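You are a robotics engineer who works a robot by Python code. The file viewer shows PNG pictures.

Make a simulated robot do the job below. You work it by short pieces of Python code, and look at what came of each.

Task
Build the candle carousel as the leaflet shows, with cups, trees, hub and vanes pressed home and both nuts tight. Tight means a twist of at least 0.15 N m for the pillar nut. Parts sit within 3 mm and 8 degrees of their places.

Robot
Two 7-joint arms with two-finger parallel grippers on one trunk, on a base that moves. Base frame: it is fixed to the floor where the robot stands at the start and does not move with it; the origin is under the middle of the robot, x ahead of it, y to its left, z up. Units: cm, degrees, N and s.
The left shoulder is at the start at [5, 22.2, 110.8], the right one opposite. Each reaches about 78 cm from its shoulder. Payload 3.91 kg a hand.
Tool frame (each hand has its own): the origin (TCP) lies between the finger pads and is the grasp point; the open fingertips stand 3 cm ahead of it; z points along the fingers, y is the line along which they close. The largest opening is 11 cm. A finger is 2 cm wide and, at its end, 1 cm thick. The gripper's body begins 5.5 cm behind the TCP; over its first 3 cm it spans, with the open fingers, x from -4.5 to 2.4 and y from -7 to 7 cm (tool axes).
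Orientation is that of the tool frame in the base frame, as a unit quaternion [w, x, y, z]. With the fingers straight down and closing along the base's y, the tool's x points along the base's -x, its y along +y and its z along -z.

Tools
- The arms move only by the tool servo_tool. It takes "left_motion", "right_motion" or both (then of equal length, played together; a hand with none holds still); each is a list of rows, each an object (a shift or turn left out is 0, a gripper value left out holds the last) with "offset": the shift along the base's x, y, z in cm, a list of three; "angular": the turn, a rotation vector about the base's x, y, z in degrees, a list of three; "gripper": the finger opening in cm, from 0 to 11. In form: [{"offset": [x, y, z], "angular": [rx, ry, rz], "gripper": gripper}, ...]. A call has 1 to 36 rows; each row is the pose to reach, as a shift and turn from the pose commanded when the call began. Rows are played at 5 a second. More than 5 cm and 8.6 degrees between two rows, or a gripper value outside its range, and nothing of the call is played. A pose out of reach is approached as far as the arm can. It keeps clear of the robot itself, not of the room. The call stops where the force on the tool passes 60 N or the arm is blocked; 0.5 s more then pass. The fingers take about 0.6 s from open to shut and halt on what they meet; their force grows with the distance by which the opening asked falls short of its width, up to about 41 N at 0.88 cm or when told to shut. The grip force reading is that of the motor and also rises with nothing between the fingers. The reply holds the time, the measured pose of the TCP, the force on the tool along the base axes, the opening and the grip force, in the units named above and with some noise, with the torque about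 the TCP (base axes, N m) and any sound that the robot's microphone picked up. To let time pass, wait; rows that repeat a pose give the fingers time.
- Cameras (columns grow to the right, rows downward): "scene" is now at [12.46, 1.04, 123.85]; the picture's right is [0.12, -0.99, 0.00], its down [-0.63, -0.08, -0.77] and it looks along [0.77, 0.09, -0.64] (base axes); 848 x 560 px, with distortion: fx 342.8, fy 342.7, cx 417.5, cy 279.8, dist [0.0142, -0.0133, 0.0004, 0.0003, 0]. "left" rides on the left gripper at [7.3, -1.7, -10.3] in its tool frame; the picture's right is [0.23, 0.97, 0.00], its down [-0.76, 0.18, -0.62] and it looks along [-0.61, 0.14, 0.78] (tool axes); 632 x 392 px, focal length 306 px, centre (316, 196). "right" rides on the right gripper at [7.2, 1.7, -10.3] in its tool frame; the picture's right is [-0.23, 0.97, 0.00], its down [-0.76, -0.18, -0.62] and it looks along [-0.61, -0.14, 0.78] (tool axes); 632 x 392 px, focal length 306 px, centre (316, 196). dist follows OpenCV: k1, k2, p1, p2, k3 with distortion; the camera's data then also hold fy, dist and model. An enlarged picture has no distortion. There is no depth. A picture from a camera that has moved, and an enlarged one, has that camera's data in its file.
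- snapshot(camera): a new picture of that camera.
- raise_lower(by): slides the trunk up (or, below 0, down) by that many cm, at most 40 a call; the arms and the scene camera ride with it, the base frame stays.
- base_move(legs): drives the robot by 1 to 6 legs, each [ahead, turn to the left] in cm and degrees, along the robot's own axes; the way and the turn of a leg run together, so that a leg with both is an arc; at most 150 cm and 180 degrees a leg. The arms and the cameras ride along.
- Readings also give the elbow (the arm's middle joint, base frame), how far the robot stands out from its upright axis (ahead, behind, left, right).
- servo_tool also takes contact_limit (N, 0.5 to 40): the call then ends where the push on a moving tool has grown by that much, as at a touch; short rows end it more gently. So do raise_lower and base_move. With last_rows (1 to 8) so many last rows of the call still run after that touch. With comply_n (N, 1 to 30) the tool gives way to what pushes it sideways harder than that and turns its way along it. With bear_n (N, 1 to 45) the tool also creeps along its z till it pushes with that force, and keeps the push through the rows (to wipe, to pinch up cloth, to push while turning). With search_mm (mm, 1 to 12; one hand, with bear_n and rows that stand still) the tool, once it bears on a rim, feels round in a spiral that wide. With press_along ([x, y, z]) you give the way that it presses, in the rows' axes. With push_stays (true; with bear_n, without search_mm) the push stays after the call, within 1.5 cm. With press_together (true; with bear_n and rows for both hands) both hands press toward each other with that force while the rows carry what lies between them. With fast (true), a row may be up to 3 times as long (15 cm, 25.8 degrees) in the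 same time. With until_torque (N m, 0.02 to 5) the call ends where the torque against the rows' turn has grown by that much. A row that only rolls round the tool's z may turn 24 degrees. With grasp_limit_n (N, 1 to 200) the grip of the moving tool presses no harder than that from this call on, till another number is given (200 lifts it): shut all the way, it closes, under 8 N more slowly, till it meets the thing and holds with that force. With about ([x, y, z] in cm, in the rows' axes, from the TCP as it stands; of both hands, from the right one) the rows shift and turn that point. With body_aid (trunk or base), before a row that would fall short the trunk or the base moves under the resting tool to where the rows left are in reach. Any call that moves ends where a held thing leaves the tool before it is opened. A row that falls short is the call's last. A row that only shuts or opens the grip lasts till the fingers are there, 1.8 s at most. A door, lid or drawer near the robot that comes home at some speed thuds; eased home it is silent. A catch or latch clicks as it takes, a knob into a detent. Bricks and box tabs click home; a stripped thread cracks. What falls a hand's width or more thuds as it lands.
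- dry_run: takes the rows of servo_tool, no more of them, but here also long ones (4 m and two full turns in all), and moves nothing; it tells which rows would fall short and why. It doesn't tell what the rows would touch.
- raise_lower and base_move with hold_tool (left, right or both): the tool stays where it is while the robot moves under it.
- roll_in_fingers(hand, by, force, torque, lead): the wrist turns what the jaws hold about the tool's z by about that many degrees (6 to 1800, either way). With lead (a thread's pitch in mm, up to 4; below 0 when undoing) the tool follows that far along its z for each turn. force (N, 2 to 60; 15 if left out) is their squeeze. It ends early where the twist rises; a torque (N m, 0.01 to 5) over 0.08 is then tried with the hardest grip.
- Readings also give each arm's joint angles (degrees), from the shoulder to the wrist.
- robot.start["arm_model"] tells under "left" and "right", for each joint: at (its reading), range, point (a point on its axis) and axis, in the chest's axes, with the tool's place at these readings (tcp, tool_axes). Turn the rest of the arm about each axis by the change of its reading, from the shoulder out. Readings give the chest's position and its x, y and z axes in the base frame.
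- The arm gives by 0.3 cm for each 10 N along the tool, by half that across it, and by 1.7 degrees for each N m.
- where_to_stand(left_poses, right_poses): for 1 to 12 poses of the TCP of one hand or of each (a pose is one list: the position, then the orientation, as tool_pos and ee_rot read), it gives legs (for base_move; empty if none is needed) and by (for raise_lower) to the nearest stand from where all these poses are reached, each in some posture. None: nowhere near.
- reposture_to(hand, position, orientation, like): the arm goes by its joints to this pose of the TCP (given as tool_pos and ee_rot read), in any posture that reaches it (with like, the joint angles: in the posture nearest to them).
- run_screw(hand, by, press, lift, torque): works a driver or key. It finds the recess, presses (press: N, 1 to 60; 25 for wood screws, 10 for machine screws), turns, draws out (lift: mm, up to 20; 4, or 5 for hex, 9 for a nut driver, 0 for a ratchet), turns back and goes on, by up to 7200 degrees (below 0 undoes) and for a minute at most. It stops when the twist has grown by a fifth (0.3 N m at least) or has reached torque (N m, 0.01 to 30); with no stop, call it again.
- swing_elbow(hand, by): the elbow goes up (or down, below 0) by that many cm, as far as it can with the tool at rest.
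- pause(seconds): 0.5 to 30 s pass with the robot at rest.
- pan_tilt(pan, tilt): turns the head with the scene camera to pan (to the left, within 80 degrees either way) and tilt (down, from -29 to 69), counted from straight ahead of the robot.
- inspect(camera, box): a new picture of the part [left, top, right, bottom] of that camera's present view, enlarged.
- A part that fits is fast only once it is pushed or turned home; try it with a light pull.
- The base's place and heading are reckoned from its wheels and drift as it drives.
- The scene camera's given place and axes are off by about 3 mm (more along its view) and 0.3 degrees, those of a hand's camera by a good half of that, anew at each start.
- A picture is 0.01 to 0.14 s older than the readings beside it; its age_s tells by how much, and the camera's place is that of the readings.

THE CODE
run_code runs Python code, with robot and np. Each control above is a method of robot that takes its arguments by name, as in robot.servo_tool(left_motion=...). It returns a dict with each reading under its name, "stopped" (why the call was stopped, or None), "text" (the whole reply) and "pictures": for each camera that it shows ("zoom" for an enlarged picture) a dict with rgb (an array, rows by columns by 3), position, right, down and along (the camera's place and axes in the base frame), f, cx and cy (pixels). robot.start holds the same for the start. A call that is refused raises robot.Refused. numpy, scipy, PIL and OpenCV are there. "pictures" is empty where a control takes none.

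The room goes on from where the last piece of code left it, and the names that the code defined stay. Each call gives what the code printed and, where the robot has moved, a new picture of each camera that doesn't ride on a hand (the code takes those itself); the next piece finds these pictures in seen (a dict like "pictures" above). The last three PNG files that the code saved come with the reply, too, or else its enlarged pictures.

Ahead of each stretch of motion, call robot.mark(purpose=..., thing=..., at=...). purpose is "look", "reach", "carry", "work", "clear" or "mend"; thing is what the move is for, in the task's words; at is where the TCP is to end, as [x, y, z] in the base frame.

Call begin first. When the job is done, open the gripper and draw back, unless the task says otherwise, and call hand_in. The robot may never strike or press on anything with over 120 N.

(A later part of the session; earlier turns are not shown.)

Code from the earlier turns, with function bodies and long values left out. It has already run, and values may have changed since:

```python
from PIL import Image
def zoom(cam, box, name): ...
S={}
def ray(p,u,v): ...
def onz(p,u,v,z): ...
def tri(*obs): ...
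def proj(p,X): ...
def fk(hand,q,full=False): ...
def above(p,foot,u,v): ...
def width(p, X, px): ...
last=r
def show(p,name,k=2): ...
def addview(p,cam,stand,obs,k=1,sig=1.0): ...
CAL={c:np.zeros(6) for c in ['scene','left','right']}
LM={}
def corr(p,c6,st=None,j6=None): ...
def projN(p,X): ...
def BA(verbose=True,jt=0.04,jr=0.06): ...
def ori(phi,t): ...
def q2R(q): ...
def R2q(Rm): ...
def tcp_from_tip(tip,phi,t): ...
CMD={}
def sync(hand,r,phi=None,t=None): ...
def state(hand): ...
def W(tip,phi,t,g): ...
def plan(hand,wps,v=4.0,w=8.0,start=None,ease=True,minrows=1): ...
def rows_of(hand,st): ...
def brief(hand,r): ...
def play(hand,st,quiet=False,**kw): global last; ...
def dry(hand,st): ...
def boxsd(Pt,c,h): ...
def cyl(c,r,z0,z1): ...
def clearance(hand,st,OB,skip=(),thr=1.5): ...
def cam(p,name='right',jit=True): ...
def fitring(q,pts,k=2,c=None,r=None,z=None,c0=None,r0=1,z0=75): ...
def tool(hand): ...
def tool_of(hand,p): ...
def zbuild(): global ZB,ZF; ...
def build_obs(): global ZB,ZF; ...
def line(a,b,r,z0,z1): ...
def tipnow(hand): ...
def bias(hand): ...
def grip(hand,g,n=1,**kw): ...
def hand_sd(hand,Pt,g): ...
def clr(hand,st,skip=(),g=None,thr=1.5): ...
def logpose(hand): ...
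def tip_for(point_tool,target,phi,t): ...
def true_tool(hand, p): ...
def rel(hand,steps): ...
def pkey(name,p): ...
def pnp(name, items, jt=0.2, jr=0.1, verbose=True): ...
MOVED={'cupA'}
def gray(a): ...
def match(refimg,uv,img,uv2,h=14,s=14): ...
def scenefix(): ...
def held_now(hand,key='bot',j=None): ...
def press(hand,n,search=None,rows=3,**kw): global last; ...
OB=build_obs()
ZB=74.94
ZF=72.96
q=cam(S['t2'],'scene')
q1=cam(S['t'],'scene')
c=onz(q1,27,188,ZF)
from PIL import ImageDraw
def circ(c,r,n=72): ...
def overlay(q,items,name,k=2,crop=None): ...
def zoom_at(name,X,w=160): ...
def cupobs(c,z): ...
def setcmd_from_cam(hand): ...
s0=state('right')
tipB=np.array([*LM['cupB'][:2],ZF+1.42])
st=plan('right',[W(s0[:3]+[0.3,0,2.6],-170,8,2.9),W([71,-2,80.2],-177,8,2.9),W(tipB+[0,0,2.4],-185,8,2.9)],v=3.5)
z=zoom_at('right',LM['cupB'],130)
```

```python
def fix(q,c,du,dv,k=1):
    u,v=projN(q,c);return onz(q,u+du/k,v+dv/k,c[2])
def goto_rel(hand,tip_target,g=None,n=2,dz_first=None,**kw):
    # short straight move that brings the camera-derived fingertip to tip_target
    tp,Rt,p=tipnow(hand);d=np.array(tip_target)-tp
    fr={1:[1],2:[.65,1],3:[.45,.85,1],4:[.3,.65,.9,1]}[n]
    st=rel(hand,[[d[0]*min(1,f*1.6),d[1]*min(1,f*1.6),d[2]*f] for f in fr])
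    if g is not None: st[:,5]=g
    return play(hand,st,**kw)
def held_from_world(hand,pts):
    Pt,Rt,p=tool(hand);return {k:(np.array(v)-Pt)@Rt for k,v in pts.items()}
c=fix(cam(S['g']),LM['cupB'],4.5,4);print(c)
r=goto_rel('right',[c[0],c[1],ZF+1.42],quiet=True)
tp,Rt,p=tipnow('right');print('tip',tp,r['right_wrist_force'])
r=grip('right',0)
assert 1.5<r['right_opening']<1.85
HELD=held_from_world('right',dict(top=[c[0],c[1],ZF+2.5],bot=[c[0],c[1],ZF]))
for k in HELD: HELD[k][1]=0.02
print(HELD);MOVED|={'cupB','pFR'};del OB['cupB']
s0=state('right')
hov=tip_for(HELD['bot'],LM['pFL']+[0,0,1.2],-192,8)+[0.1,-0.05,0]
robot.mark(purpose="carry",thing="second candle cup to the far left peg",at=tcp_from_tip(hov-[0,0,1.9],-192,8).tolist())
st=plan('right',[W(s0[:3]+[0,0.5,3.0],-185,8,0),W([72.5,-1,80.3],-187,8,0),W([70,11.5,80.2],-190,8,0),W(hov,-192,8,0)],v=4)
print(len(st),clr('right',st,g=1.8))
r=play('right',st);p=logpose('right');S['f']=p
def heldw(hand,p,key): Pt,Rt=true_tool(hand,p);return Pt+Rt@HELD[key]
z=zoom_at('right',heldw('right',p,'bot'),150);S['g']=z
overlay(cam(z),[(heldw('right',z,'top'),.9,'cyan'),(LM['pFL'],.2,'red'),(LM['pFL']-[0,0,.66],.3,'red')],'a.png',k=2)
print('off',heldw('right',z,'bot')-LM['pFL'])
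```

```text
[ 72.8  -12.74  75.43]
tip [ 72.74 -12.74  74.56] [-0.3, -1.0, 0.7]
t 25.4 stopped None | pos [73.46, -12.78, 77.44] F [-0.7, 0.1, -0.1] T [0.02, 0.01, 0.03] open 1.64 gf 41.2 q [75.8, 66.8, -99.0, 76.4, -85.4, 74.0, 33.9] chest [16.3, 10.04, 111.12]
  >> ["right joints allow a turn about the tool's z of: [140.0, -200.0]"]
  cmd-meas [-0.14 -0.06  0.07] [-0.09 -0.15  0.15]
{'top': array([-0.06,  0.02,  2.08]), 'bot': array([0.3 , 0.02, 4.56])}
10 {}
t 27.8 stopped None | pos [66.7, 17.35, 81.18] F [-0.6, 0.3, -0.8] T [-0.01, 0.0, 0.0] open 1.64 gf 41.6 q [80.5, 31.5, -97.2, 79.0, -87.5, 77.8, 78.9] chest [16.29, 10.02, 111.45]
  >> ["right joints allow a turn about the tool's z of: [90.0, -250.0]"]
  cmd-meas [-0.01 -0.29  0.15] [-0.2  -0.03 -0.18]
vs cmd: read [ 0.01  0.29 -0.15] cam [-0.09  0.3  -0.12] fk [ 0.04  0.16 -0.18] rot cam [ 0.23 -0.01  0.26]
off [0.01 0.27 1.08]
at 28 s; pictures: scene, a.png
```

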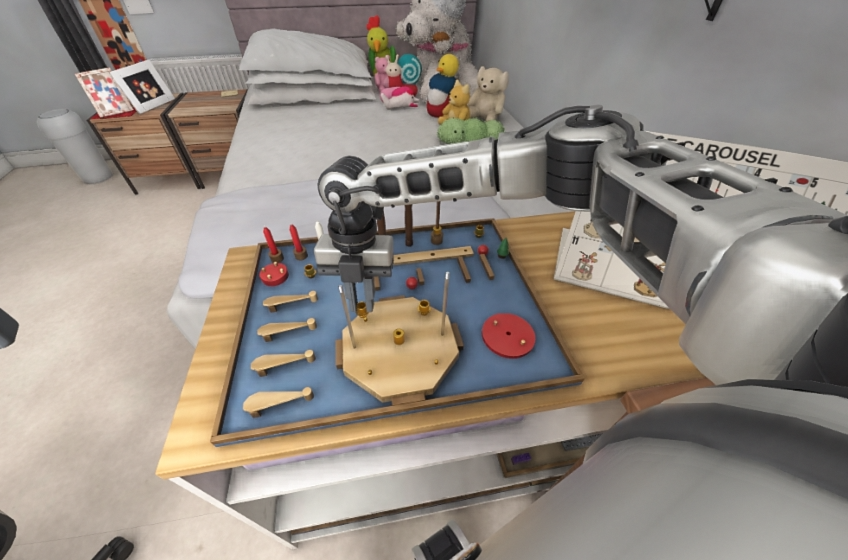

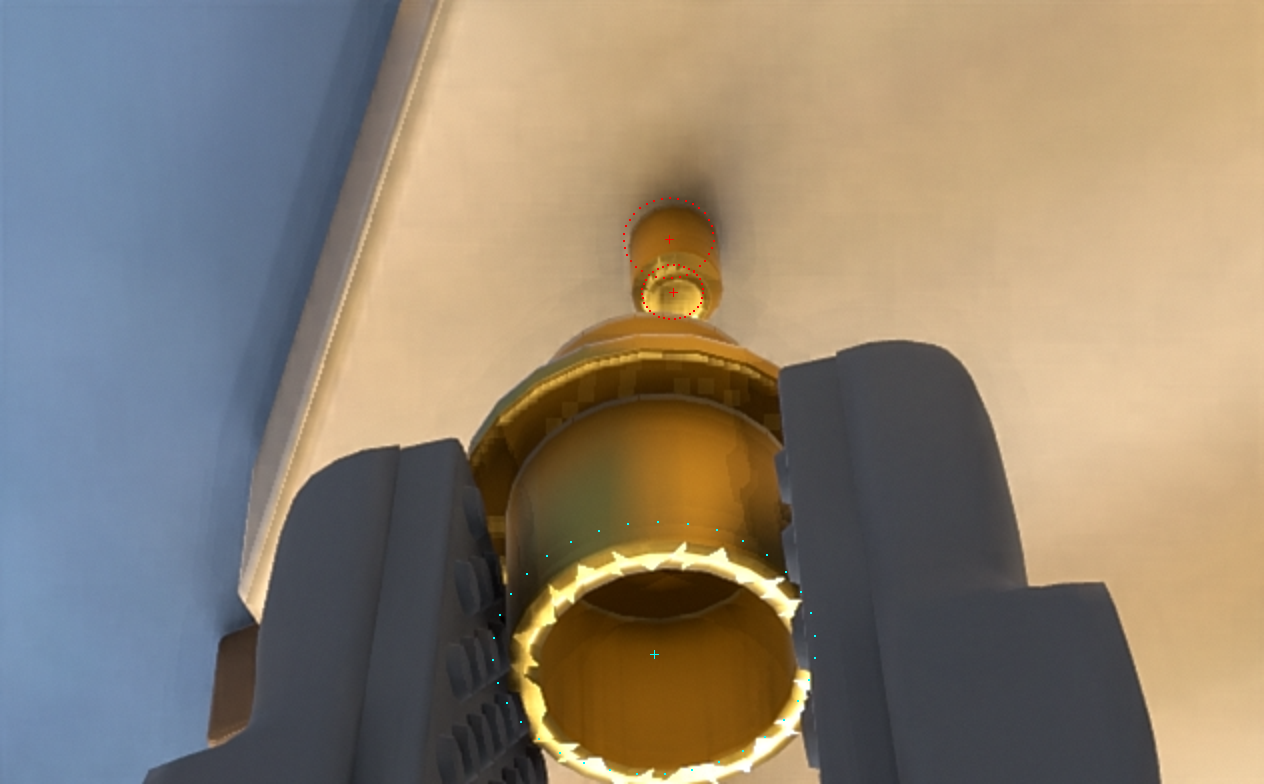

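```python
def refit_held(hand,z,key,du,dv,k=2,keys=None):
    q=cam(z,hand);w=heldw(hand,z,key);w2=fix(q,w,du,dv,k);Pt,Rt=true_tool(hand,z);d=(w2-w)@Rt
    for kk in (keys or HELD): HELD[kk]=HELD[kk]+d
    print('held shift',d)
def align(hand,target,dz,key='bot',tol=0.1,j=np.zeros(6),tries=2):
    for i in range(tries):
        off=held_now(hand,key,j)-target-[0,0,dz]
        if i and np.hypot(*off[:2])<tol: break
        d=-off
        if i: d[2]=0
        st=rel(hand,[d*[1,1,.6],d] if abs(d[2])>0.5 else [d])
        play(hand,st,quiet=True)
    off=held_now(hand,key,j)-target;print('aligned: off',off,'F',last[hand+'_wrist_force']);return off
refit_held('right',S['g'],'top',8,19)
peg=fix(cam(S['g']),LM['pFL'],4,6,2);print(peg)
align('right',peg,0.3)
r=press('right',22,search=3)
print('off',held_now('right',j=np.zeros(6))-peg)
z=zoom_at('right',heldw('right',p,'bot'),150);show(z,'a.png',1)
```

```text
held shift [-0.14  0.01  0.02]
[66.2  17.12 75.57]
aligned: off [-0.13  0.19  0.41] F [0.0, 0.8, -1.0]
t 33.2 stopped stopped in row 3 (right hand): it sank and bears again, or is held from two sides; the commanded pose is now the measured one | pos [66.79, 17.1, 79.37] F [-1.0, -0.1, 1.8] T [0.01, 0.04, -0.01] open 1.64 gf 40.9 q [78.4, 30.7, -97.4, 76.4, -87.8, 76.8, 77.6] chest [16.25, 10.0, 111.42]
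  >> ["right joints allow a turn about the tool's z of: [90.0, -250.0]", 'the right tool went since the first touch: [-0.08, -0.08, -0.78]', 'heard: snap', 'stopped in row 3 (right hand): it sank and bears again, or is held from two sides; the commanded pose is now the measured one']
off [-0.17 -0.04 -0.67]
at 33 s; pictures: scene, a.png
```

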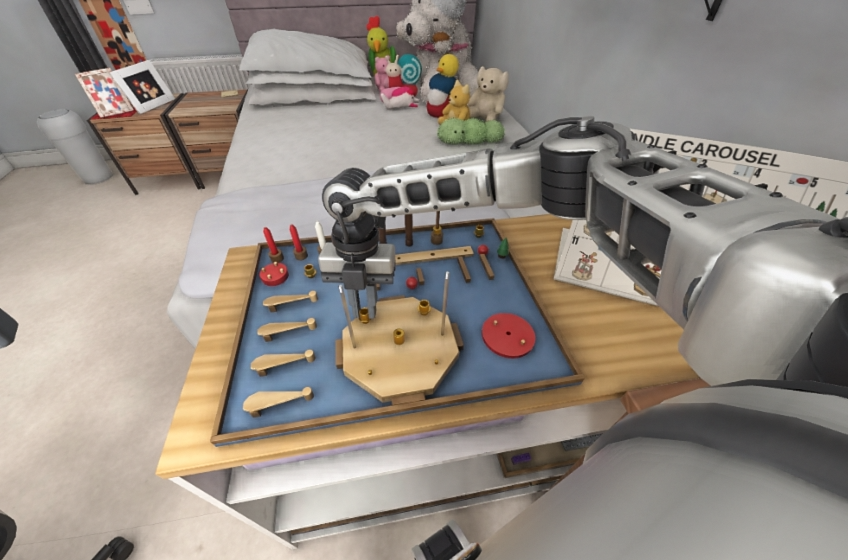

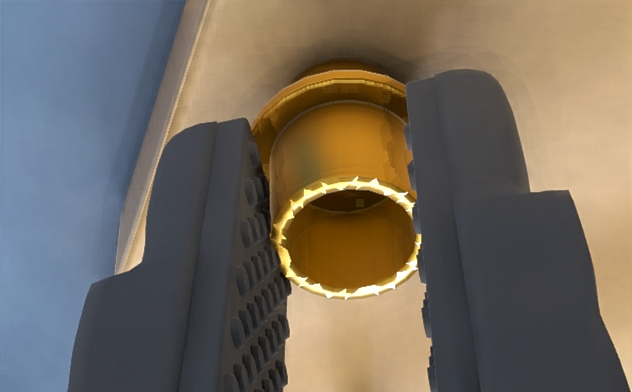

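```python
OB['cupB']=cupobs(LM['pFL'],ZB);MOVED|={'pFL'}
tBR=np.array([90.96,-8.87,ZF+1.45]);tBL=np.array([*LM['cupBL'][:2],ZF+1.45])
tNR=np.array([*LM['pNR'][:2],ZB+1.45]);tNL=np.array([*LM['pNL'][:2],ZB+1.45])
for t in (-22,-28):
  for nm,tp,phis in [('BR',tBR,(-180,-190)),('NR',tNR,(-180,-160,-145)),('BL',tBL,(-150,-160)),('NL',tNL,(-180,-165,-150))]:
    for ph in phis:
        print(t,nm,ph,clearance('right',np.array([W(tp,ph,t,2.9),W(tp+[0,0,3],ph,t,2.9)]),OB,skip=['cup'+nm],thr=2.5))
t=-26
seq=[W(state('right')[:3]+[0,0,3],-192,8,3),W([78,3,82],-185,-10,3),W(tBR+[0,0,3],-180,t,3),W(tBR,-180,t,3),W(tBR+[0,0,5],-180,t,3),W([72,-8,82],-180,t,3),W([56,-3,81],-165,t,3),W(tNR,-160,t,3)]
dry('right',np.array(seq))
```

```text
-22 BR -180 {('rimR', 'finger'): (2.11, 0.0)}
-22 BR -190 {('rimR', 'finger'): (2.12, 0.0)}
-22 NR -180 {('rodR', 'cam'): (1.85, 0.0)}
-22 NR -160 {('rodR', 'cam'): (1.22, 0.0)}
-22 NR -145 {('rodR', 'cam'): (1.11, 0.0)}
-22 BL -150 {}
-22 BL -160 {('hub', 'finger'): (2.43, 0.0)}
-22 NL -180 {}
-22 NL -165 {('rodL', 'cam'): (2.15, 0.0)}
-22 NL -150 {('rodL', 'cam'): (2.01, 0.0)}
-28 BR -180 {('tree2', 'body'): (1.71, 0.0), ('rimR', 'finger'): (2.11, 0.0)}
-28 BR -190 {('rimR', 'finger'): (2.15, 0.0)}
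-28 NR -180 {}
-28 NR -160 {}
-28 NR -145 {('rodR', 'cam'): (1.9, 0.0)}
-28 BL -150 {}
-28 BL -160 {('hub', 'finger'): (2.45, 0.0)}
-28 NL -180 {}
-28 NL -165 {}
-28 NL -150 {}
right hand would fall short: row 7 (row 7: joint 4 at its end (1 is at the shoulder); short by 2.4 cm and 2.0 degrees; another posture of the arm reaches the last pose; with body_aid the robot looks for a place from which the rows are in reach)
at 33 s; pictures: scene
```

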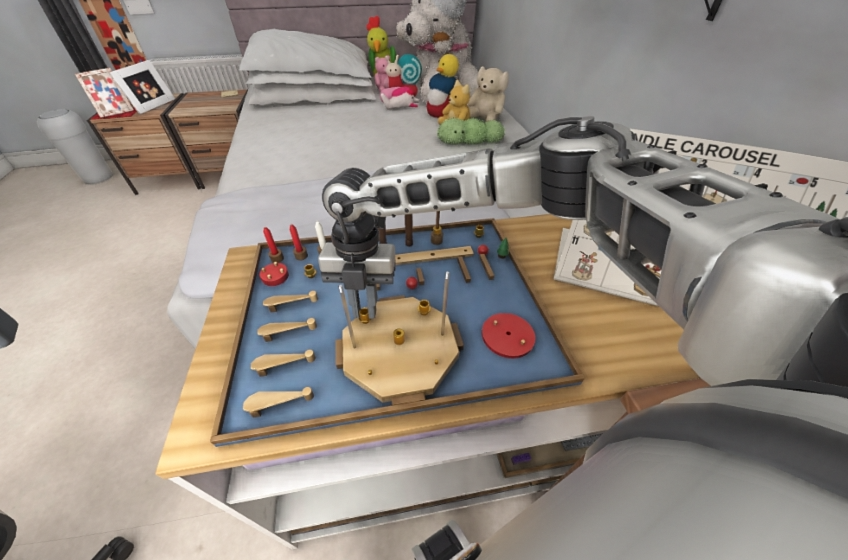

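```python
for q4 in (2,20,30,130,140,144):
    P_,R_,pts,ax=fk('right',[0,0,0,q4,0,0,0],True);print(q4,np.linalg.norm(pts[5]-pts[1]))
def shoulder(hand):
    CA=np.array(last['chest axes']).T;return CA@np.array([5,22.22 if hand=='left' else -22.22,0])+last['chest position']
def reach(hand,st,dz=0):
    sh=shoulder(hand)+[0,0,dz];d=[np.linalg.norm(s[:3]-22*ori(s[3],s[4])[:,2]-sh) for s in st];return np.round(d,1)
print(shoulder('right'))
t=-22
s0=state('right')
go=plan('right',[W(s0[:3]+[0.4,0,2.6],-192,8,2.9),W([76,7,81],-188,-2,3.1),W([87,-6,80],-182,-18,3.2),W(tBR+[-0.5,0,2.6],-180,t,3.2)],start=W(s0[:3],-192,8,2.9))
print(len(go),clr('right',go,thr=2),reach('right',go))
back=plan('right',[W(tBR+[-1,0,4.5],-180,t,2),W([76,-7,82],-180,-18,2),W([62,-6,80],-182,-12,2),W([55.5,-1,79.5],-184,-14,2),W(tNR+[0,0,1.9],-184,t,2)],start=W(tBR,-180,t,2))
print(len(back),clr('right',back,thr=2,skip=['cupBR']),reach('right',back))
dry('right',np.vstack([go,[W(tBR,-180,t,3)],back]))
```

```text
2 58.625332553653294
20 58.36615418611337
30 57.599471938398416
130 28.3694351444095
140 23.785786668121666
144 21.900090446891408
[ 30.21  -7.99 111.43]
11 {('cupB', 'finger'): (1.36, 0.0), ('cupBR', 'finger'): (1.63, 10.0)} [47.9 48.  47.9 48.  48.3 48.7 49.1 49.9 51.1 53.1 53.9]
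14 {} [54.3 51.8 48.4 45.  41.6 38.4 35.5 32.7 29.8 26.6 24.1 23.9 25.1 26. ]
every row is in reach
at 33 s; pictures: scene
```

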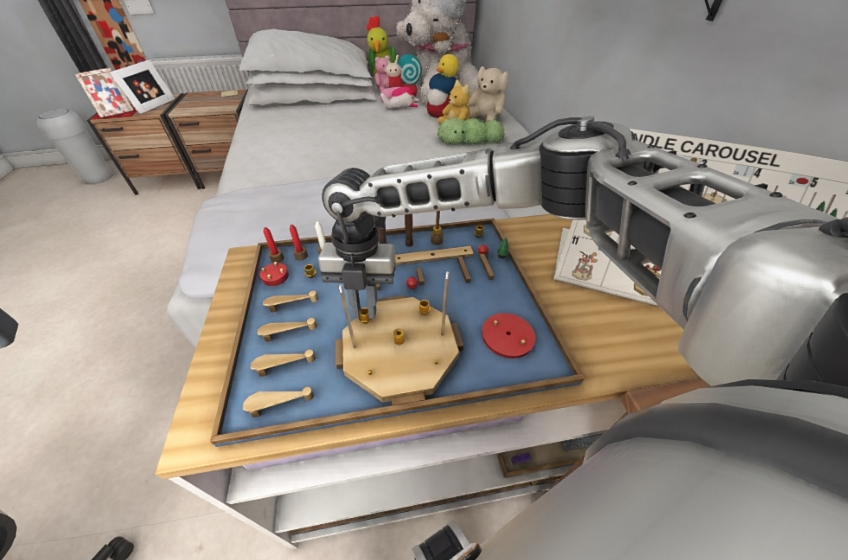

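```python
def ok(hand,st):
    for i in range(1):
        r=robot.dry_run(**{hand+'_motion':rows_of(hand,st[::max(1,int(np.ceil(len(st)/35)))][:35].tolist()+[st[-1]])})
    if 'every row is in reach' not in r['text']: print(r['text']);raise SystemExit
robot.mark(purpose="clear",thing="second candle cup",at=(CMD['right']['P']+[0,0,3]).tolist())
r=grip('right',2.9,quiet=True)
robot.mark(purpose="reach",thing="third candle cup",at=tcp_from_tip(tBR,-180,t).tolist())
r=play('right',go);p=logpose('right')
c0=np.array([*tBR[:2],ZF+2.5]);z=zoom_at('right',c0,130);S['g']=z
overlay(cam(z),[(c0,.9,'cyan')],'a.png',k=1);show(p,'right.png');S['f']=p
```

```text
t 36.5 stopped None | pos [89.41, -8.99, 79.57] F [-0.9, 0.4, 0.6] T [-0.02, -0.02, 0.01] open 3.17 gf 0.0 q [76.6, 51.9, -96.7, 53.3, -96.5, 51.9, 26.8] chest [16.28, 9.91, 111.33]
  >> ["right joints allow a turn about the tool's z of: [140.0, -190.0]"]
  cmd-meas [-0.07  0.03  0.22] [ 0.3  -0.65  0.42]
vs cmd: read [ 0.07 -0.03 -0.22] cam [-0.18 -0.03 -0.24] fk [ 0.07 -0.21 -0.16] rot cam [-0.43  0.54 -0.34]
at 36 s; pictures: scene, a.png, right.png
```

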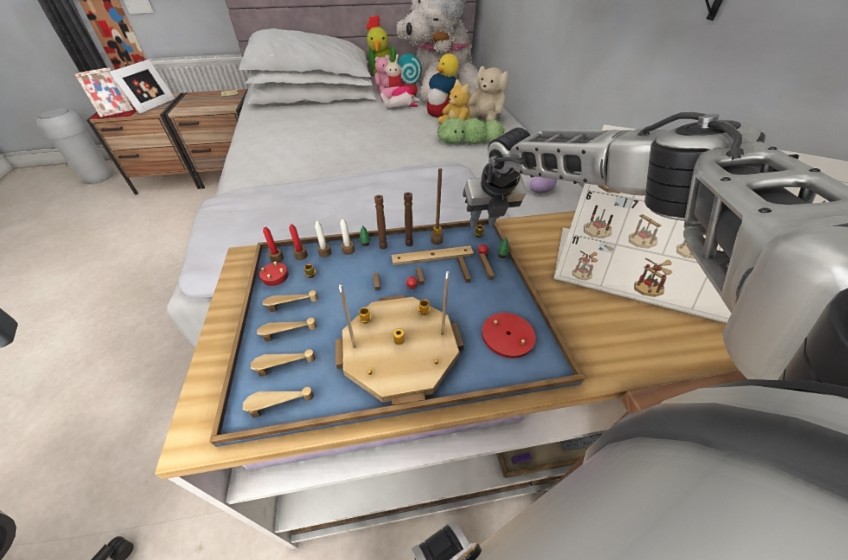

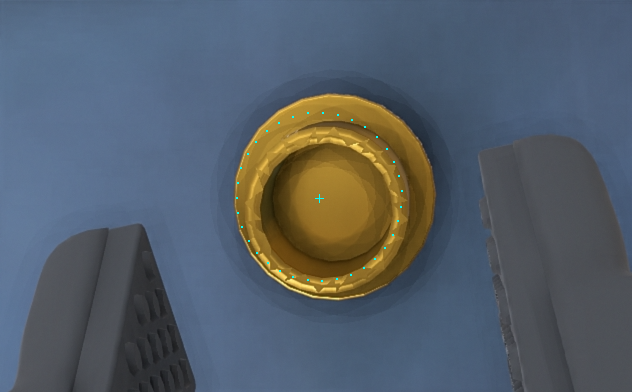

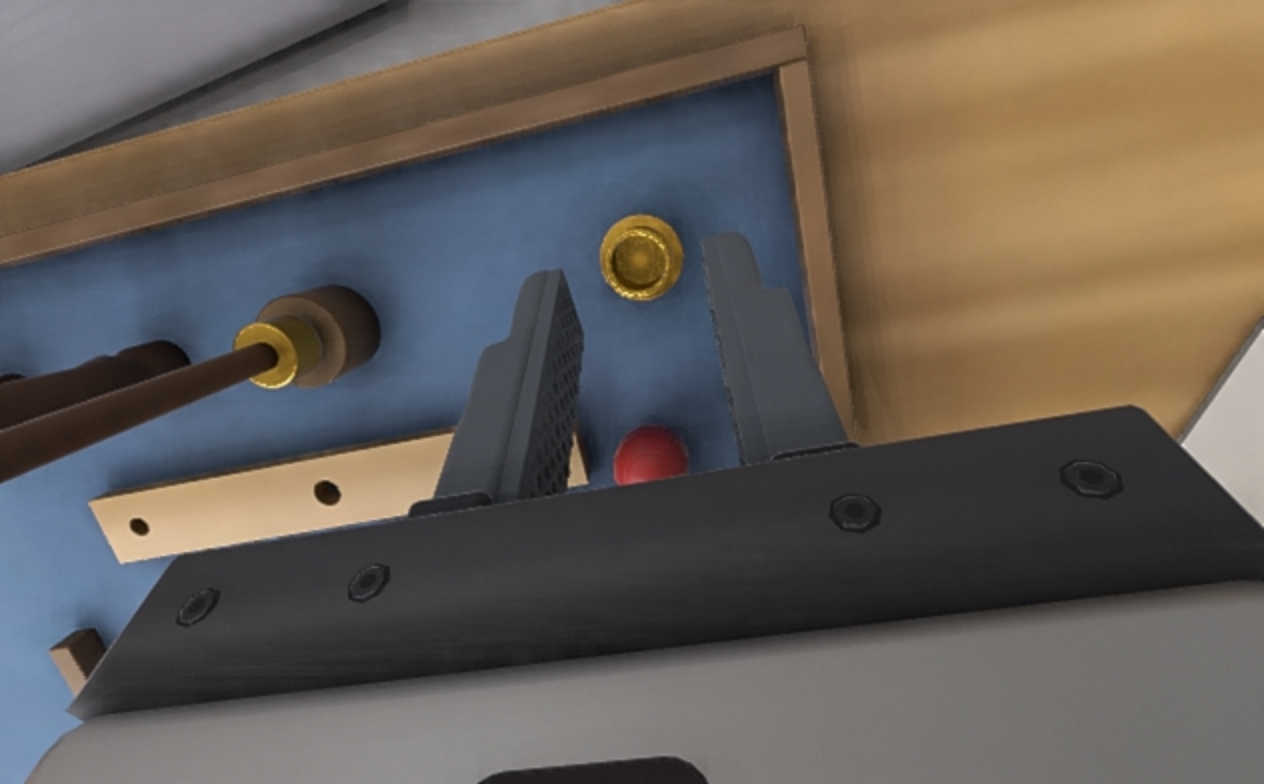

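```python
addview(S['f'],'right',1,dict(cupBR=(637,264),bC=(327,492.5),bL=(139,526),nut2=(651,464)),k=2,sig=0.7)
c=fix(cam(S['g']),c0,8,12.5);print(c)
r=goto_rel('right',[c[0]+0.1,c[1],ZF+1.42],quiet=True)
tp,Rt,p=tipnow('right');print('tip',tp,r['right_wrist_force'])
r=grip('right',0)
assert 1.5<r['right_opening']<1.85
HELD=held_from_world('right',dict(top=[c[0],c[1],ZF+2.5],bot=[c[0],c[1],ZF]))
for k in HELD: HELD[k][1]=0.02
print(HELD);MOVED|={'cupBR'};del OB['cupBR']
hov=tip_for(HELD['bot'],LM['pNR']+[0,0,1.0],-184,t)+[0,-0.1,0]
robot.mark(purpose="carry",thing="third candle cup to the near right peg",at=tcp_from_tip(hov-[0,0,1.7],-184,t).tolist())
st=plan('right',[W(tBR+[-1,0,4.5],-180,t,0),W([76,-7,82],-180,-18,0),W([62,-6,80],-182,-12,0),W([55.5,-1,79.5],-184,-14,0),W(hov,-184,t,0)])
print(len(st),clr('right',st,g=1.8,thr=2),reach('right',st).min())
r=play('right',st);p=logpose('right');S['f']=p;show(p,'right.png')
z=zoom_at('right',heldw('right',p,'top'),150);S['g']=z
overlay(cam(z),[(heldw('right',z,'top'),.9,'cyan'),(LM['pNR'],.2,'red')],'a.png',k=1)
print('off',heldw('right',z,'bot')-LM['pNR'])
```

```text
[90.82 -8.94 75.46]
tip [91.01 -8.94 74.56] [0.0, -1.0, 0.6]
t 37.9 stopped None | pos [90.09, -9.17, 77.35] F [-0.4, -0.5, -0.3] T [-0.04, 0.02, -0.03] open 1.6 gf 41.1 q [73.4, 48.2, -95.8, 46.2, -94.4, 49.4, 23.1] chest [16.28, 9.9, 111.32]
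  >> ["right joints allow a turn about the tool's z of: [150.0, -190.0]"]
  cmd-meas [-0.09  0.2   0.06] [ 0.41 -0.65  0.44]
{'top': array([0.2 , 0.02, 2.06]), 'bot': array([-0.71,  0.02,  4.39])}
14 {} 23.9
t 41.1 stopped None | pos [55.74, 5.57, 80.77] F [-0.6, 0.3, 0.0] T [0.01, 0.0, 0.01] open 1.6 gf 41.2 q [74.0, 54.9, -105.3, 134.2, -137.0, 84.2, 111.8] chest [16.22, 10.04, 111.67]
  >> ["right joints allow a turn about the tool's z of: [100.0, -300.0]"]
  cmd-meas [-0.14 -0.01  0.16] [ 0.09 -1.02  0.35]
vs cmd: read [ 0.14  0.01 -0.16] cam [-0.12  0.01 -0.25] fk [ 0.11 -0.03 -0.08] rot cam [-0.12  0.94 -0.45]
off [-0.2  -0.1   0.74]
at 41 s; pictures: scene, right.png, a.png
```

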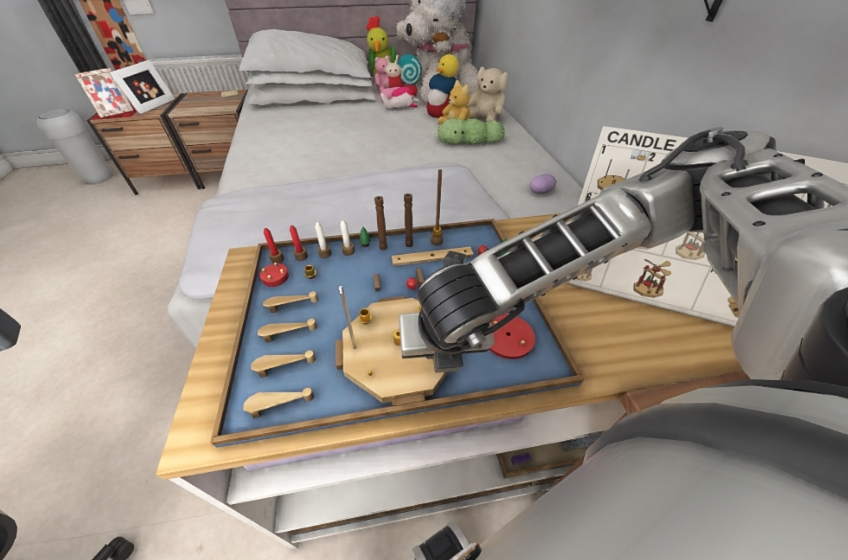

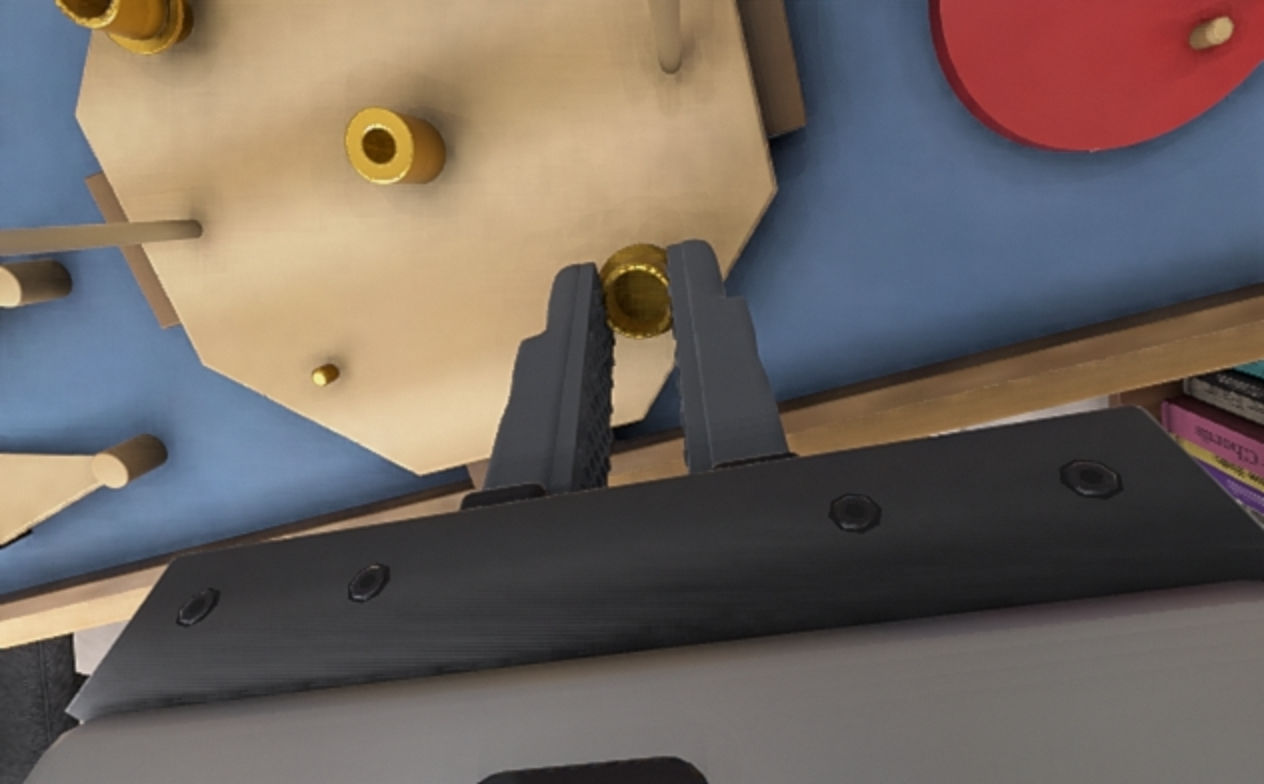

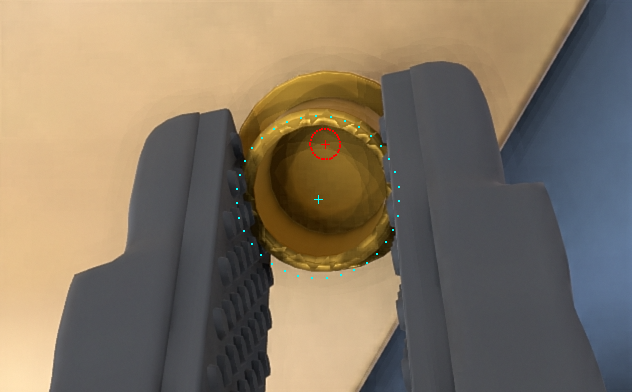

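```python
def press(hand,n,search=None,rows=3,**kw):
    global last
    a=dict(bear_n=n,press_along=[0,0,-1])
    if search: a['search_mm']=search
    c=CMD[hand]
    r=robot.servo_tool(**{hand+'_motion':[dict(offset=[0,0,0])]*rows},**a,**kw);last=r;brief(hand,r)
    sync(hand,r,phi=c['phi'])
    return r
def brief(hand,r):
    print('t',r['t'],'| pos',r[hand+'_tool_pos'],'F',r[hand+'_wrist_force'],'T',r[hand+'_torque'],'open',r[hand+'_opening'],'gf',r[hand+'_grasp_force'],'q',r[hand+'_joint angles'],'cz',r['chest position'][2])
    extra=[l for l in r['text'].split('\n') if not l.startswith(('t:','left_','right_','trunk travel','robot x','stands out','chest ','head pan')) and 'joints allow' not in l]
    if extra: print('  >>',extra)
obs=dict(bear=(379,144.5),pNL=(319.5,377),v1=(109,470),plP2=(1218,31))
j=pnp('right',[(S['f'],obs,2)],jt=0.1,jr=0.08);addview(S['f'],'right',1,obs,k=2,sig=0.7)
refit_held('right',S['g'],'top',4,-7,k=1)
print('off',held_now('right',j=j)-LM['pNR'])
def align(hand,target,dz,key='bot',tol=0.13,j=np.zeros(6),tries=2):
    for i in range(tries):
        off=held_now(hand,key,j)-target-[0,0,dz]
        if i and np.hypot(*off[:2])<tol: break
        d=-off
        if i: d[2]=0
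        st=rel(hand,[d*[1,1,.6],d] if abs(d[2])>0.8 else [d])
        play(hand,st,quiet=True);print(' asked',d,'got',held_now(hand,key,j)-target-[0,0,dz]-off)
    off=held_now(hand,key,j)-target;print('aligned: off',off,'F',last[hand+'_wrist_force']);return off
align('right',LM['pNR'],0.3,j=j)
r=press('right',22,search=3)
print('off',held_now('right',j=j)-LM['pNR'])
z=zoom_at('right',heldw('right',p,'top'),150);show(z,'a.png',1)
```

```text
pnp right [ 0.13  0.08  0.17 -0.04 -0.04  0.04] rms px 0.26 n 4 max 0.49
held shift [0.06 0.06 0.02]
off [ 0.01 -0.09  0.9 ]
 asked [-0.01  0.09 -0.6 ] got [ 0.16  0.04 -0.7 ]
 asked [-0.16  0.05  0.  ] got [-0.33 -0.05  0.03]
aligned: off [-0.17 -0.1   0.23] F [-1.0, 0.1, 0.0]
t 44.4 | pos [55.66, 5.6, 79.4] F [1.2, -0.4, 1.1] T [0.02, 0.0, -0.02] open 1.6 gf 41.2 q [71.4, 54.0, -106.2, 133.0, -141.0, 83.6, 113.1] cz 111.64
  >> ['the right tool went since the first touch: [-0.02, -0.03, -0.09]', 'heard: snap', 'stopped in row 3 (right hand): it sank and bears again, or is held from two sides; the commanded pose is now the measured one']
off [ 0.06 -0.06 -0.59]
at 44 s; pictures: scene, a.png
```

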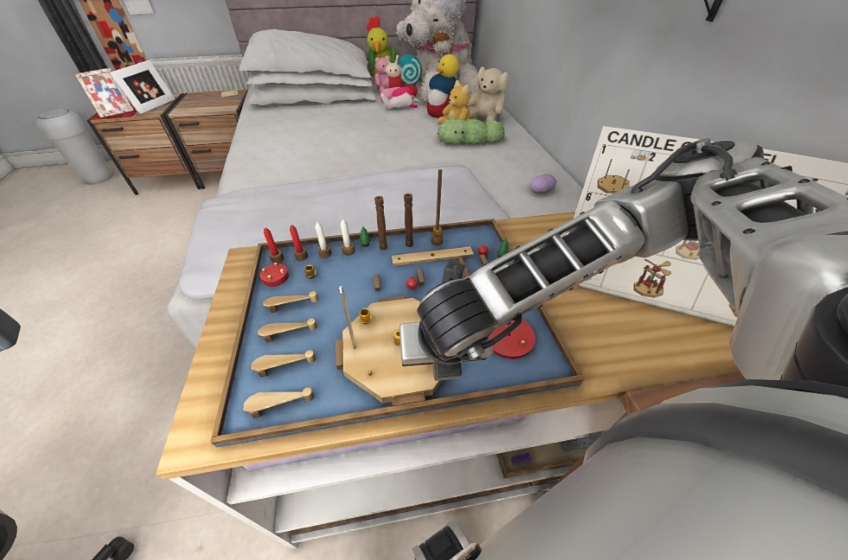

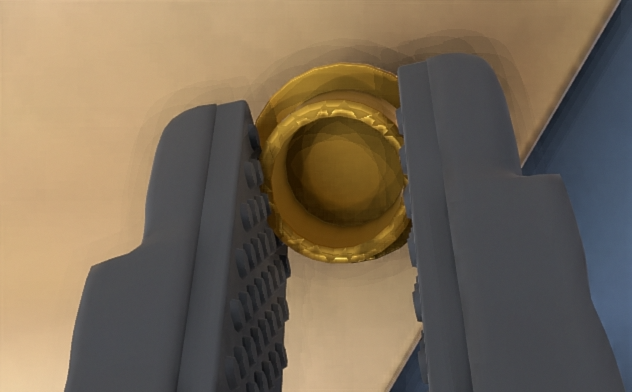

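```python
OB['cupBR']=cupobs(LM['pNR'],ZB);MOVED|={'pNR'}
def track(hand,ref,obs,k=2,verbose=False,h=9):
    p=robot.snapshot(camera=hand)['pictures'][hand];q0=cam(ref,hand);q1=corr(p,CAL[hand]);o={}
    for n in obs:
        u0=projN(q0,LM[n]);u1=projN(q1,LM[n])
        if not(h<u1[0]<632-h and h<u1[1]<392-h and h<u0[0]<632-h and h<u0[1]<392-h): continue
        uv,s=match(ref['rgb'].astype(np.float32),u0,p['rgb'].astype(np.float32),u1,h=h,s=8)
        if s>0.9: o[n]=uv
    if len(o)>=3: pnp(hand,[(p,o,1)],jt=0.12,jr=0.08,verbose=verbose)
    else: print('track: only',len(o))
    return p
p=track('right',S['f'],obs,verbose=True);print('seated off',heldw('right',p,'bot')-LM['pNR'])
robot.mark(purpose="clear",thing="third candle cup",at=(CMD['right']['P']+[0,0,3]).tolist())
r=grip('right',2.9,quiet=True)
s0=state('right');t=-24
robot.mark(purpose="reach",thing="fourth candle cup",at=tcp_from_tip(tBL,-155,t).tolist())
st=plan('right',[W(s0[:3]+[-0.3,0.3,3],-184,-22,2.9),W([56.5,9.5,84.8],-180,-22,3),W([63,12.5,86.3],-172,-22,3),W([73,21,84],-162,-23,3.2),W(tBL+[-0.4,-0.2,2.6],-155,t,3.2)])
print(len(st),clr('right',st,thr=2),reach('right',st));ok('right',st)
r=play('right',st);p=logpose('right')
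c0=np.array([*tBL[:2],ZF+2.5]);z=zoom_at('right',c0,130);S['g']=z
overlay(cam(z),[(c0,.9,'cyan')],'a.png',k=1);show(p,'right.png');S['f']=p
```

```text
pnp right [ 0.03  0.11  0.08  0.03 -0.   -0.01] rms px 0.09 n 3 max 0.14
seated off [-0.05 -0.01 -0.67]
12 {('cupBR', 'finger'): (1.35, 0.0), ('cupBL', 'finger'): (1.6, 11.0)} [25.8 25.  25.9 28.9 32.4 36.1 39.8 43.5 47.1 50.6 53.9 55.2]
t 48.1 | pos [79.24, 28.31, 79.6] F [-0.8, -0.1, -0.6] T [0.01, 0.0, -0.01] open 3.18 gf 0.0 q [75.6, 11.4, -92.9, 47.4, -111.8, 56.9, 38.4] cz 111.47
  cmd-meas [ 0.04 -0.12  0.15] [ 0.22 -0.04 -0.14]
vs cmd: read [-0.04  0.12 -0.15] cam [-0.28  0.01 -0.05] fk [-0.15 -0.02 -0.18] rot cam [-0.33  0.07 -0.01]
at 48 s; pictures: scene, a.png, right.png
```

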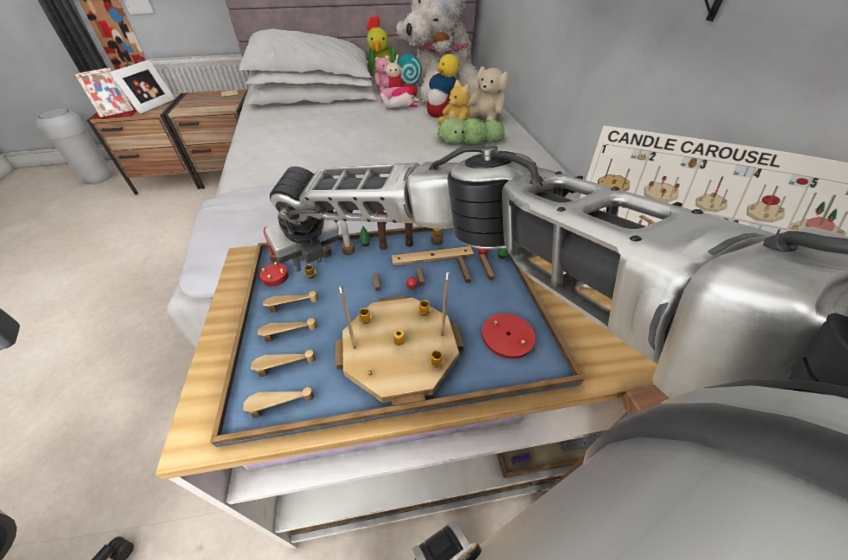

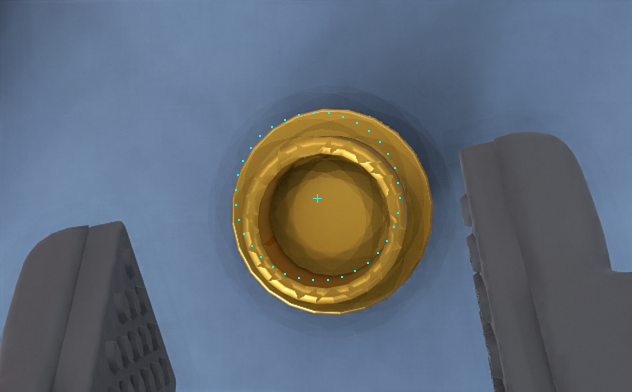

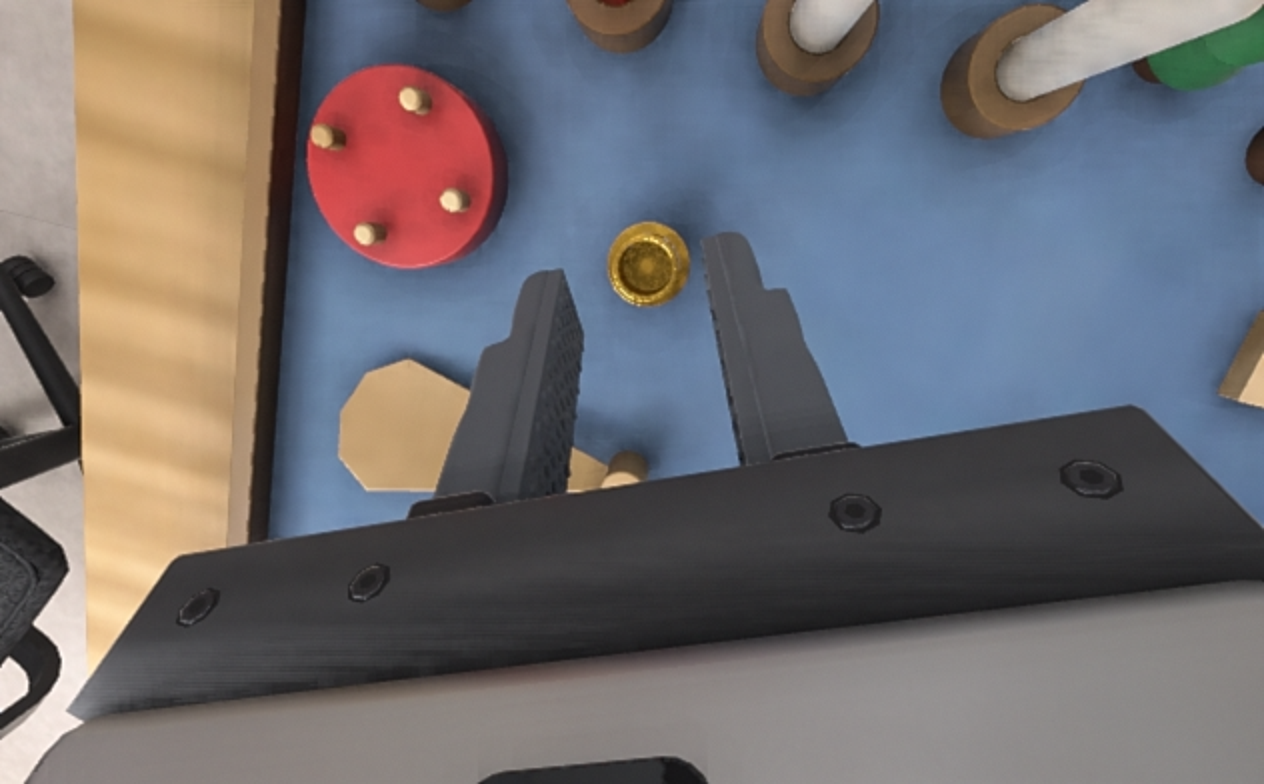

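```python
addview(S['f'],'right',1,dict(cupBL=(646,269),h1=(320,135),h2=(410,99),h3=(451,201),h4=(364,234)),k=2,sig=0.7)
c=fix(cam(S['g']),c0,8,23);print(c)
r=goto_rel('right',[c[0]+0.05,c[1],ZF+1.42],quiet=True)
tp,Rt,p=tipnow('right');print('tip',tp,r['right_wrist_force'],r['right_elbow'])
r=grip('right',0)
assert 1.5<r['right_opening']<1.85
HELD=held_from_world('right',dict(top=[c[0],c[1],ZF+2.5],bot=[c[0],c[1],ZF]))
for k in HELD: HELD[k][1]=0.04
print(HELD);MOVED|={'cupBL'};del OB['cupBL']
hov=tip_for(HELD['bot'],LM['pNL']+[0,0,1.0],-172,t)
robot.mark(purpose="carry",thing="fourth candle cup to the near left peg",at=tcp_from_tip(hov-[0,0,1.7],-172,t).tolist())
st=plan('right',[W(tBL+[-0.8,-0.4,4],-155,t,0),W([73,20,85],-162,t,0),W([63,12.5,87],-170,t,0),W([56,13.5,85],-172,t,0),W(hov,-172,t,0)])
print(len(st),clr('right',st,g=1.8,thr=2),reach('right',st).min());ok('right',st)
r=play('right',st);p=logpose('right');S['f']=p;show(p,'right.png')
z=zoom_at('right',heldw('right',p,'top'),150);S['g']=z
overlay(cam(z),[(heldw('right',z,'top'),.9,'cyan'),(LM['pNL'],.2,'red')],'a.png',k=1)
print('off',heldw('right',z,'bot')-LM['pNL'])
```

```text
[80.53 28.84 75.46]
tip [80.63 28.78 74.17] [-0.3, -0.8, -0.6] [56.99, 1.88, 102.52]
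t 49.4 | pos [79.7, 28.24, 77.1] F [-0.1, 0.5, 1.9] T [0.04, 0.0, 0.03] open 1.64 gf 40.7 q [73.0, 8.3, -92.7, 40.3, -111.4, 53.5, 35.0] cz 111.48
  cmd-meas [ 0.1  -0.    0.08] [ 0.08  0.04 -0.16]
{'top': array([0.45, 0.04, 1.98]), 'bot': array([-0.57,  0.04,  4.26])}
13 {} 27.0
t 52.4 | pos [54.45, 15.97, 80.57] F [0.3, 0.0, -1.2] T [-0.02, 0.0, 0.02] open 1.64 gf 41.2 q [74.8, 34.4, -103.5, 124.4, -135.9, 86.8, 108.8] cz 111.17
  cmd-meas [0.04 0.02 0.15] [ 0.2  -0.41 -0.08]
vs cmd: read [-0.04 -0.02 -0.15] cam [-0.3   0.05 -0.02] fk [ 0.01 -0.02 -0.16] rot cam [-0.17  0.24 -0.06]
off [-0.31  0.04  0.98]
at 52 s; pictures: scene, right.png, a.png
```

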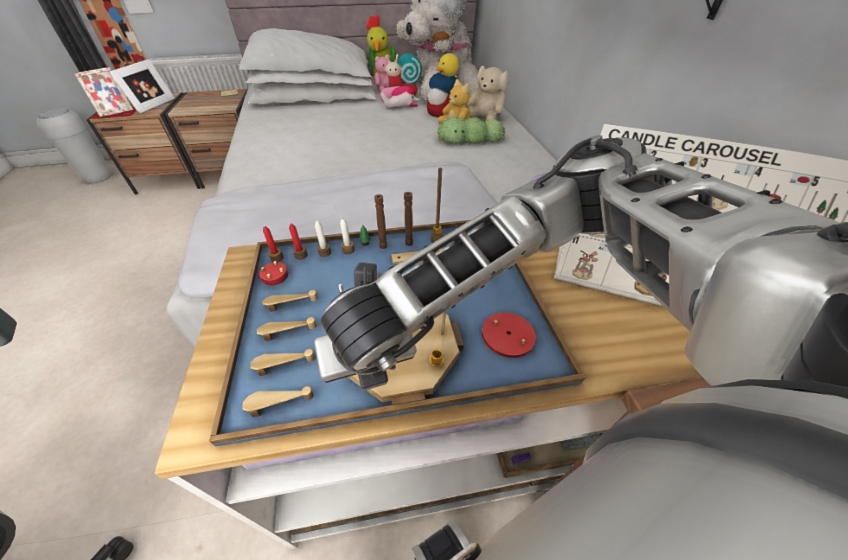

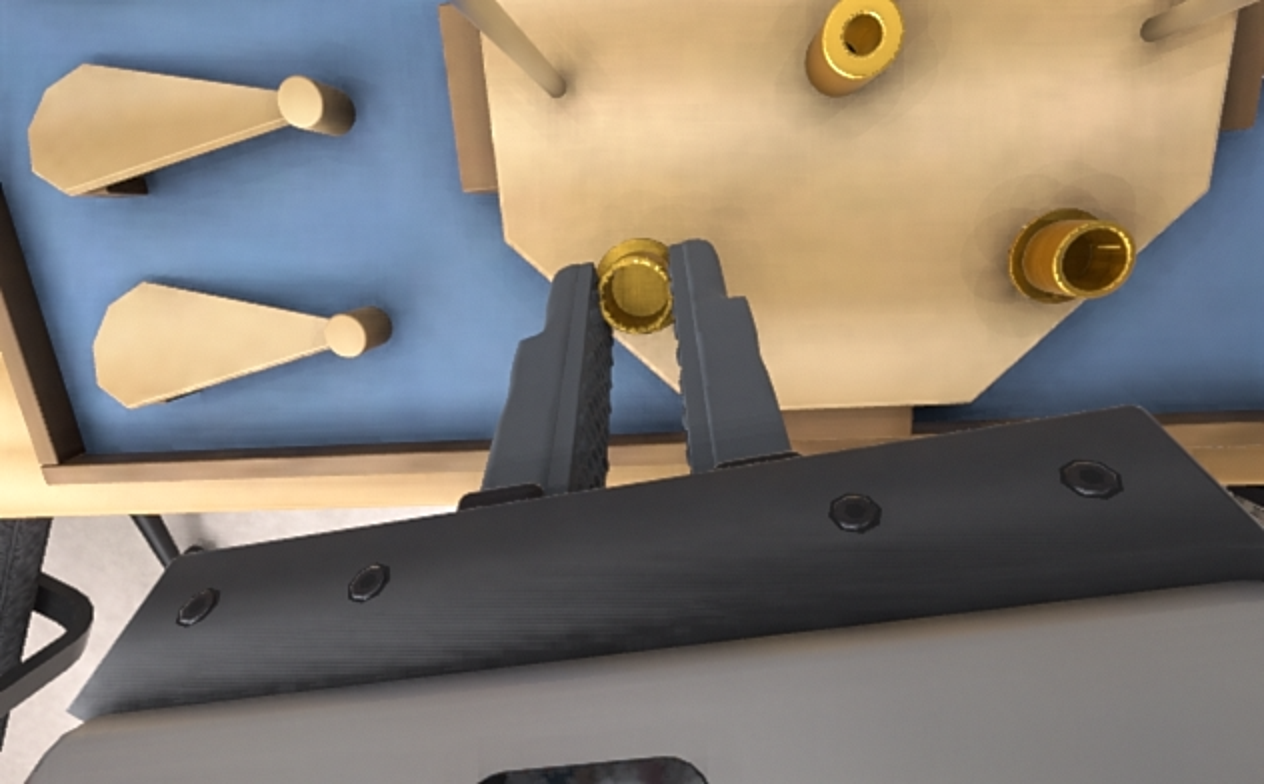

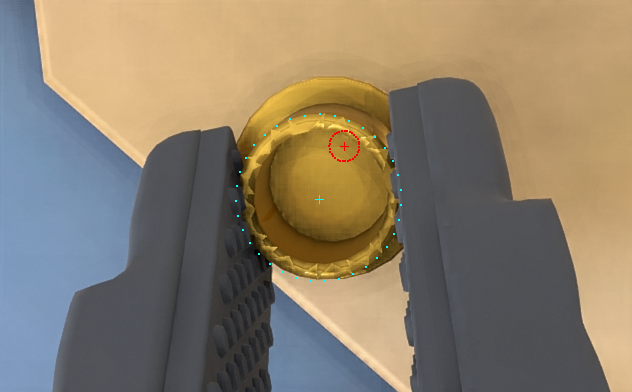

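```python
for a,b in [('kNR','pNR'),('kFR','pFR'),('kFL','pFL'),('kNL','pNL')]: LM[a]=np.array([*LM[b][:2],ZB+2.5])
obs=dict(v2=(300.5,101),v1=(346,335),bear=(863.5,34),kNR=(1099,258))
j=pnp('right',[(S['f'],obs,2)],jt=0.1,jr=0.08);addview(S['f'],'right',1,obs,k=2,sig=0.7)
refit_held('right',S['g'],'top',3.5,0.5,k=1)
def align(hand,target,dz,ref,obs,key='bot',tol=0.15,tries=2):
    def cur(): p=track(hand,ref,obs);return heldw(hand,p,key)-target,p
    off,p=cur()
    for i in range(tries):
        if i and np.hypot(*off[:2])<tol: break
        d=-(off-[0,0,dz])
        if i: d[2]=0
        st=rel(hand,[d*[1,1,.6],d] if abs(d[2])>0.8 else [d])
        g0=held_now(hand,key,np.zeros(6))
        play(hand,st,quiet=True);o2,p=cur();print(' asked',d,'got',o2-off,'by reading',held_now(hand,key,np.zeros(6))-g0);off=o2
    print('aligned: off',off,'F',last[hand+'_wrist_force']);return off
align('right',LM['pNL'],0.3,S['f'],obs)
r=press('right',22,search=3)
p=track('right',S['f'],obs);print('off',heldw('right',p,'bot')-LM['pNL'])
z=zoom_at('right',heldw('right',p,'top'),150);show(z,'a.png',1)
```

```text
pnp right [ 0.21  0.04 -0.18  0.01 -0.02  0.04] rms px 0.62 n 4 max 1.32
held shift [-0.01  0.04 -0.01]
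 asked [ 0.11 -0.04 -0.51] got [ 0.11  0.03 -0.53] by reading [ 0.27  0.02 -0.68]
aligned: off [0.   0.07 0.27] F [0.1, 0.1, 0.1]
t 59.6 | pos [54.43, 16.07, 79.0] F [-1.4, -1.0, 2.8] T [0.09, 0.15, -0.02] open 1.64 gf 41.3 q [72.1, 33.7, -103.7, 122.6, -138.5, 86.6, 109.3] cz 111.14
  >> ['the right tool went since the first touch: [-0.09, 0.06, -0.7]', 'heard: snap', 'stopped in row 3 (right hand): it sank and bears again, or is held from two sides; the commanded pose is now the measured one']
off [-0.11  0.04 -0.65]
at 60 s; pictures: scene, a.png
```

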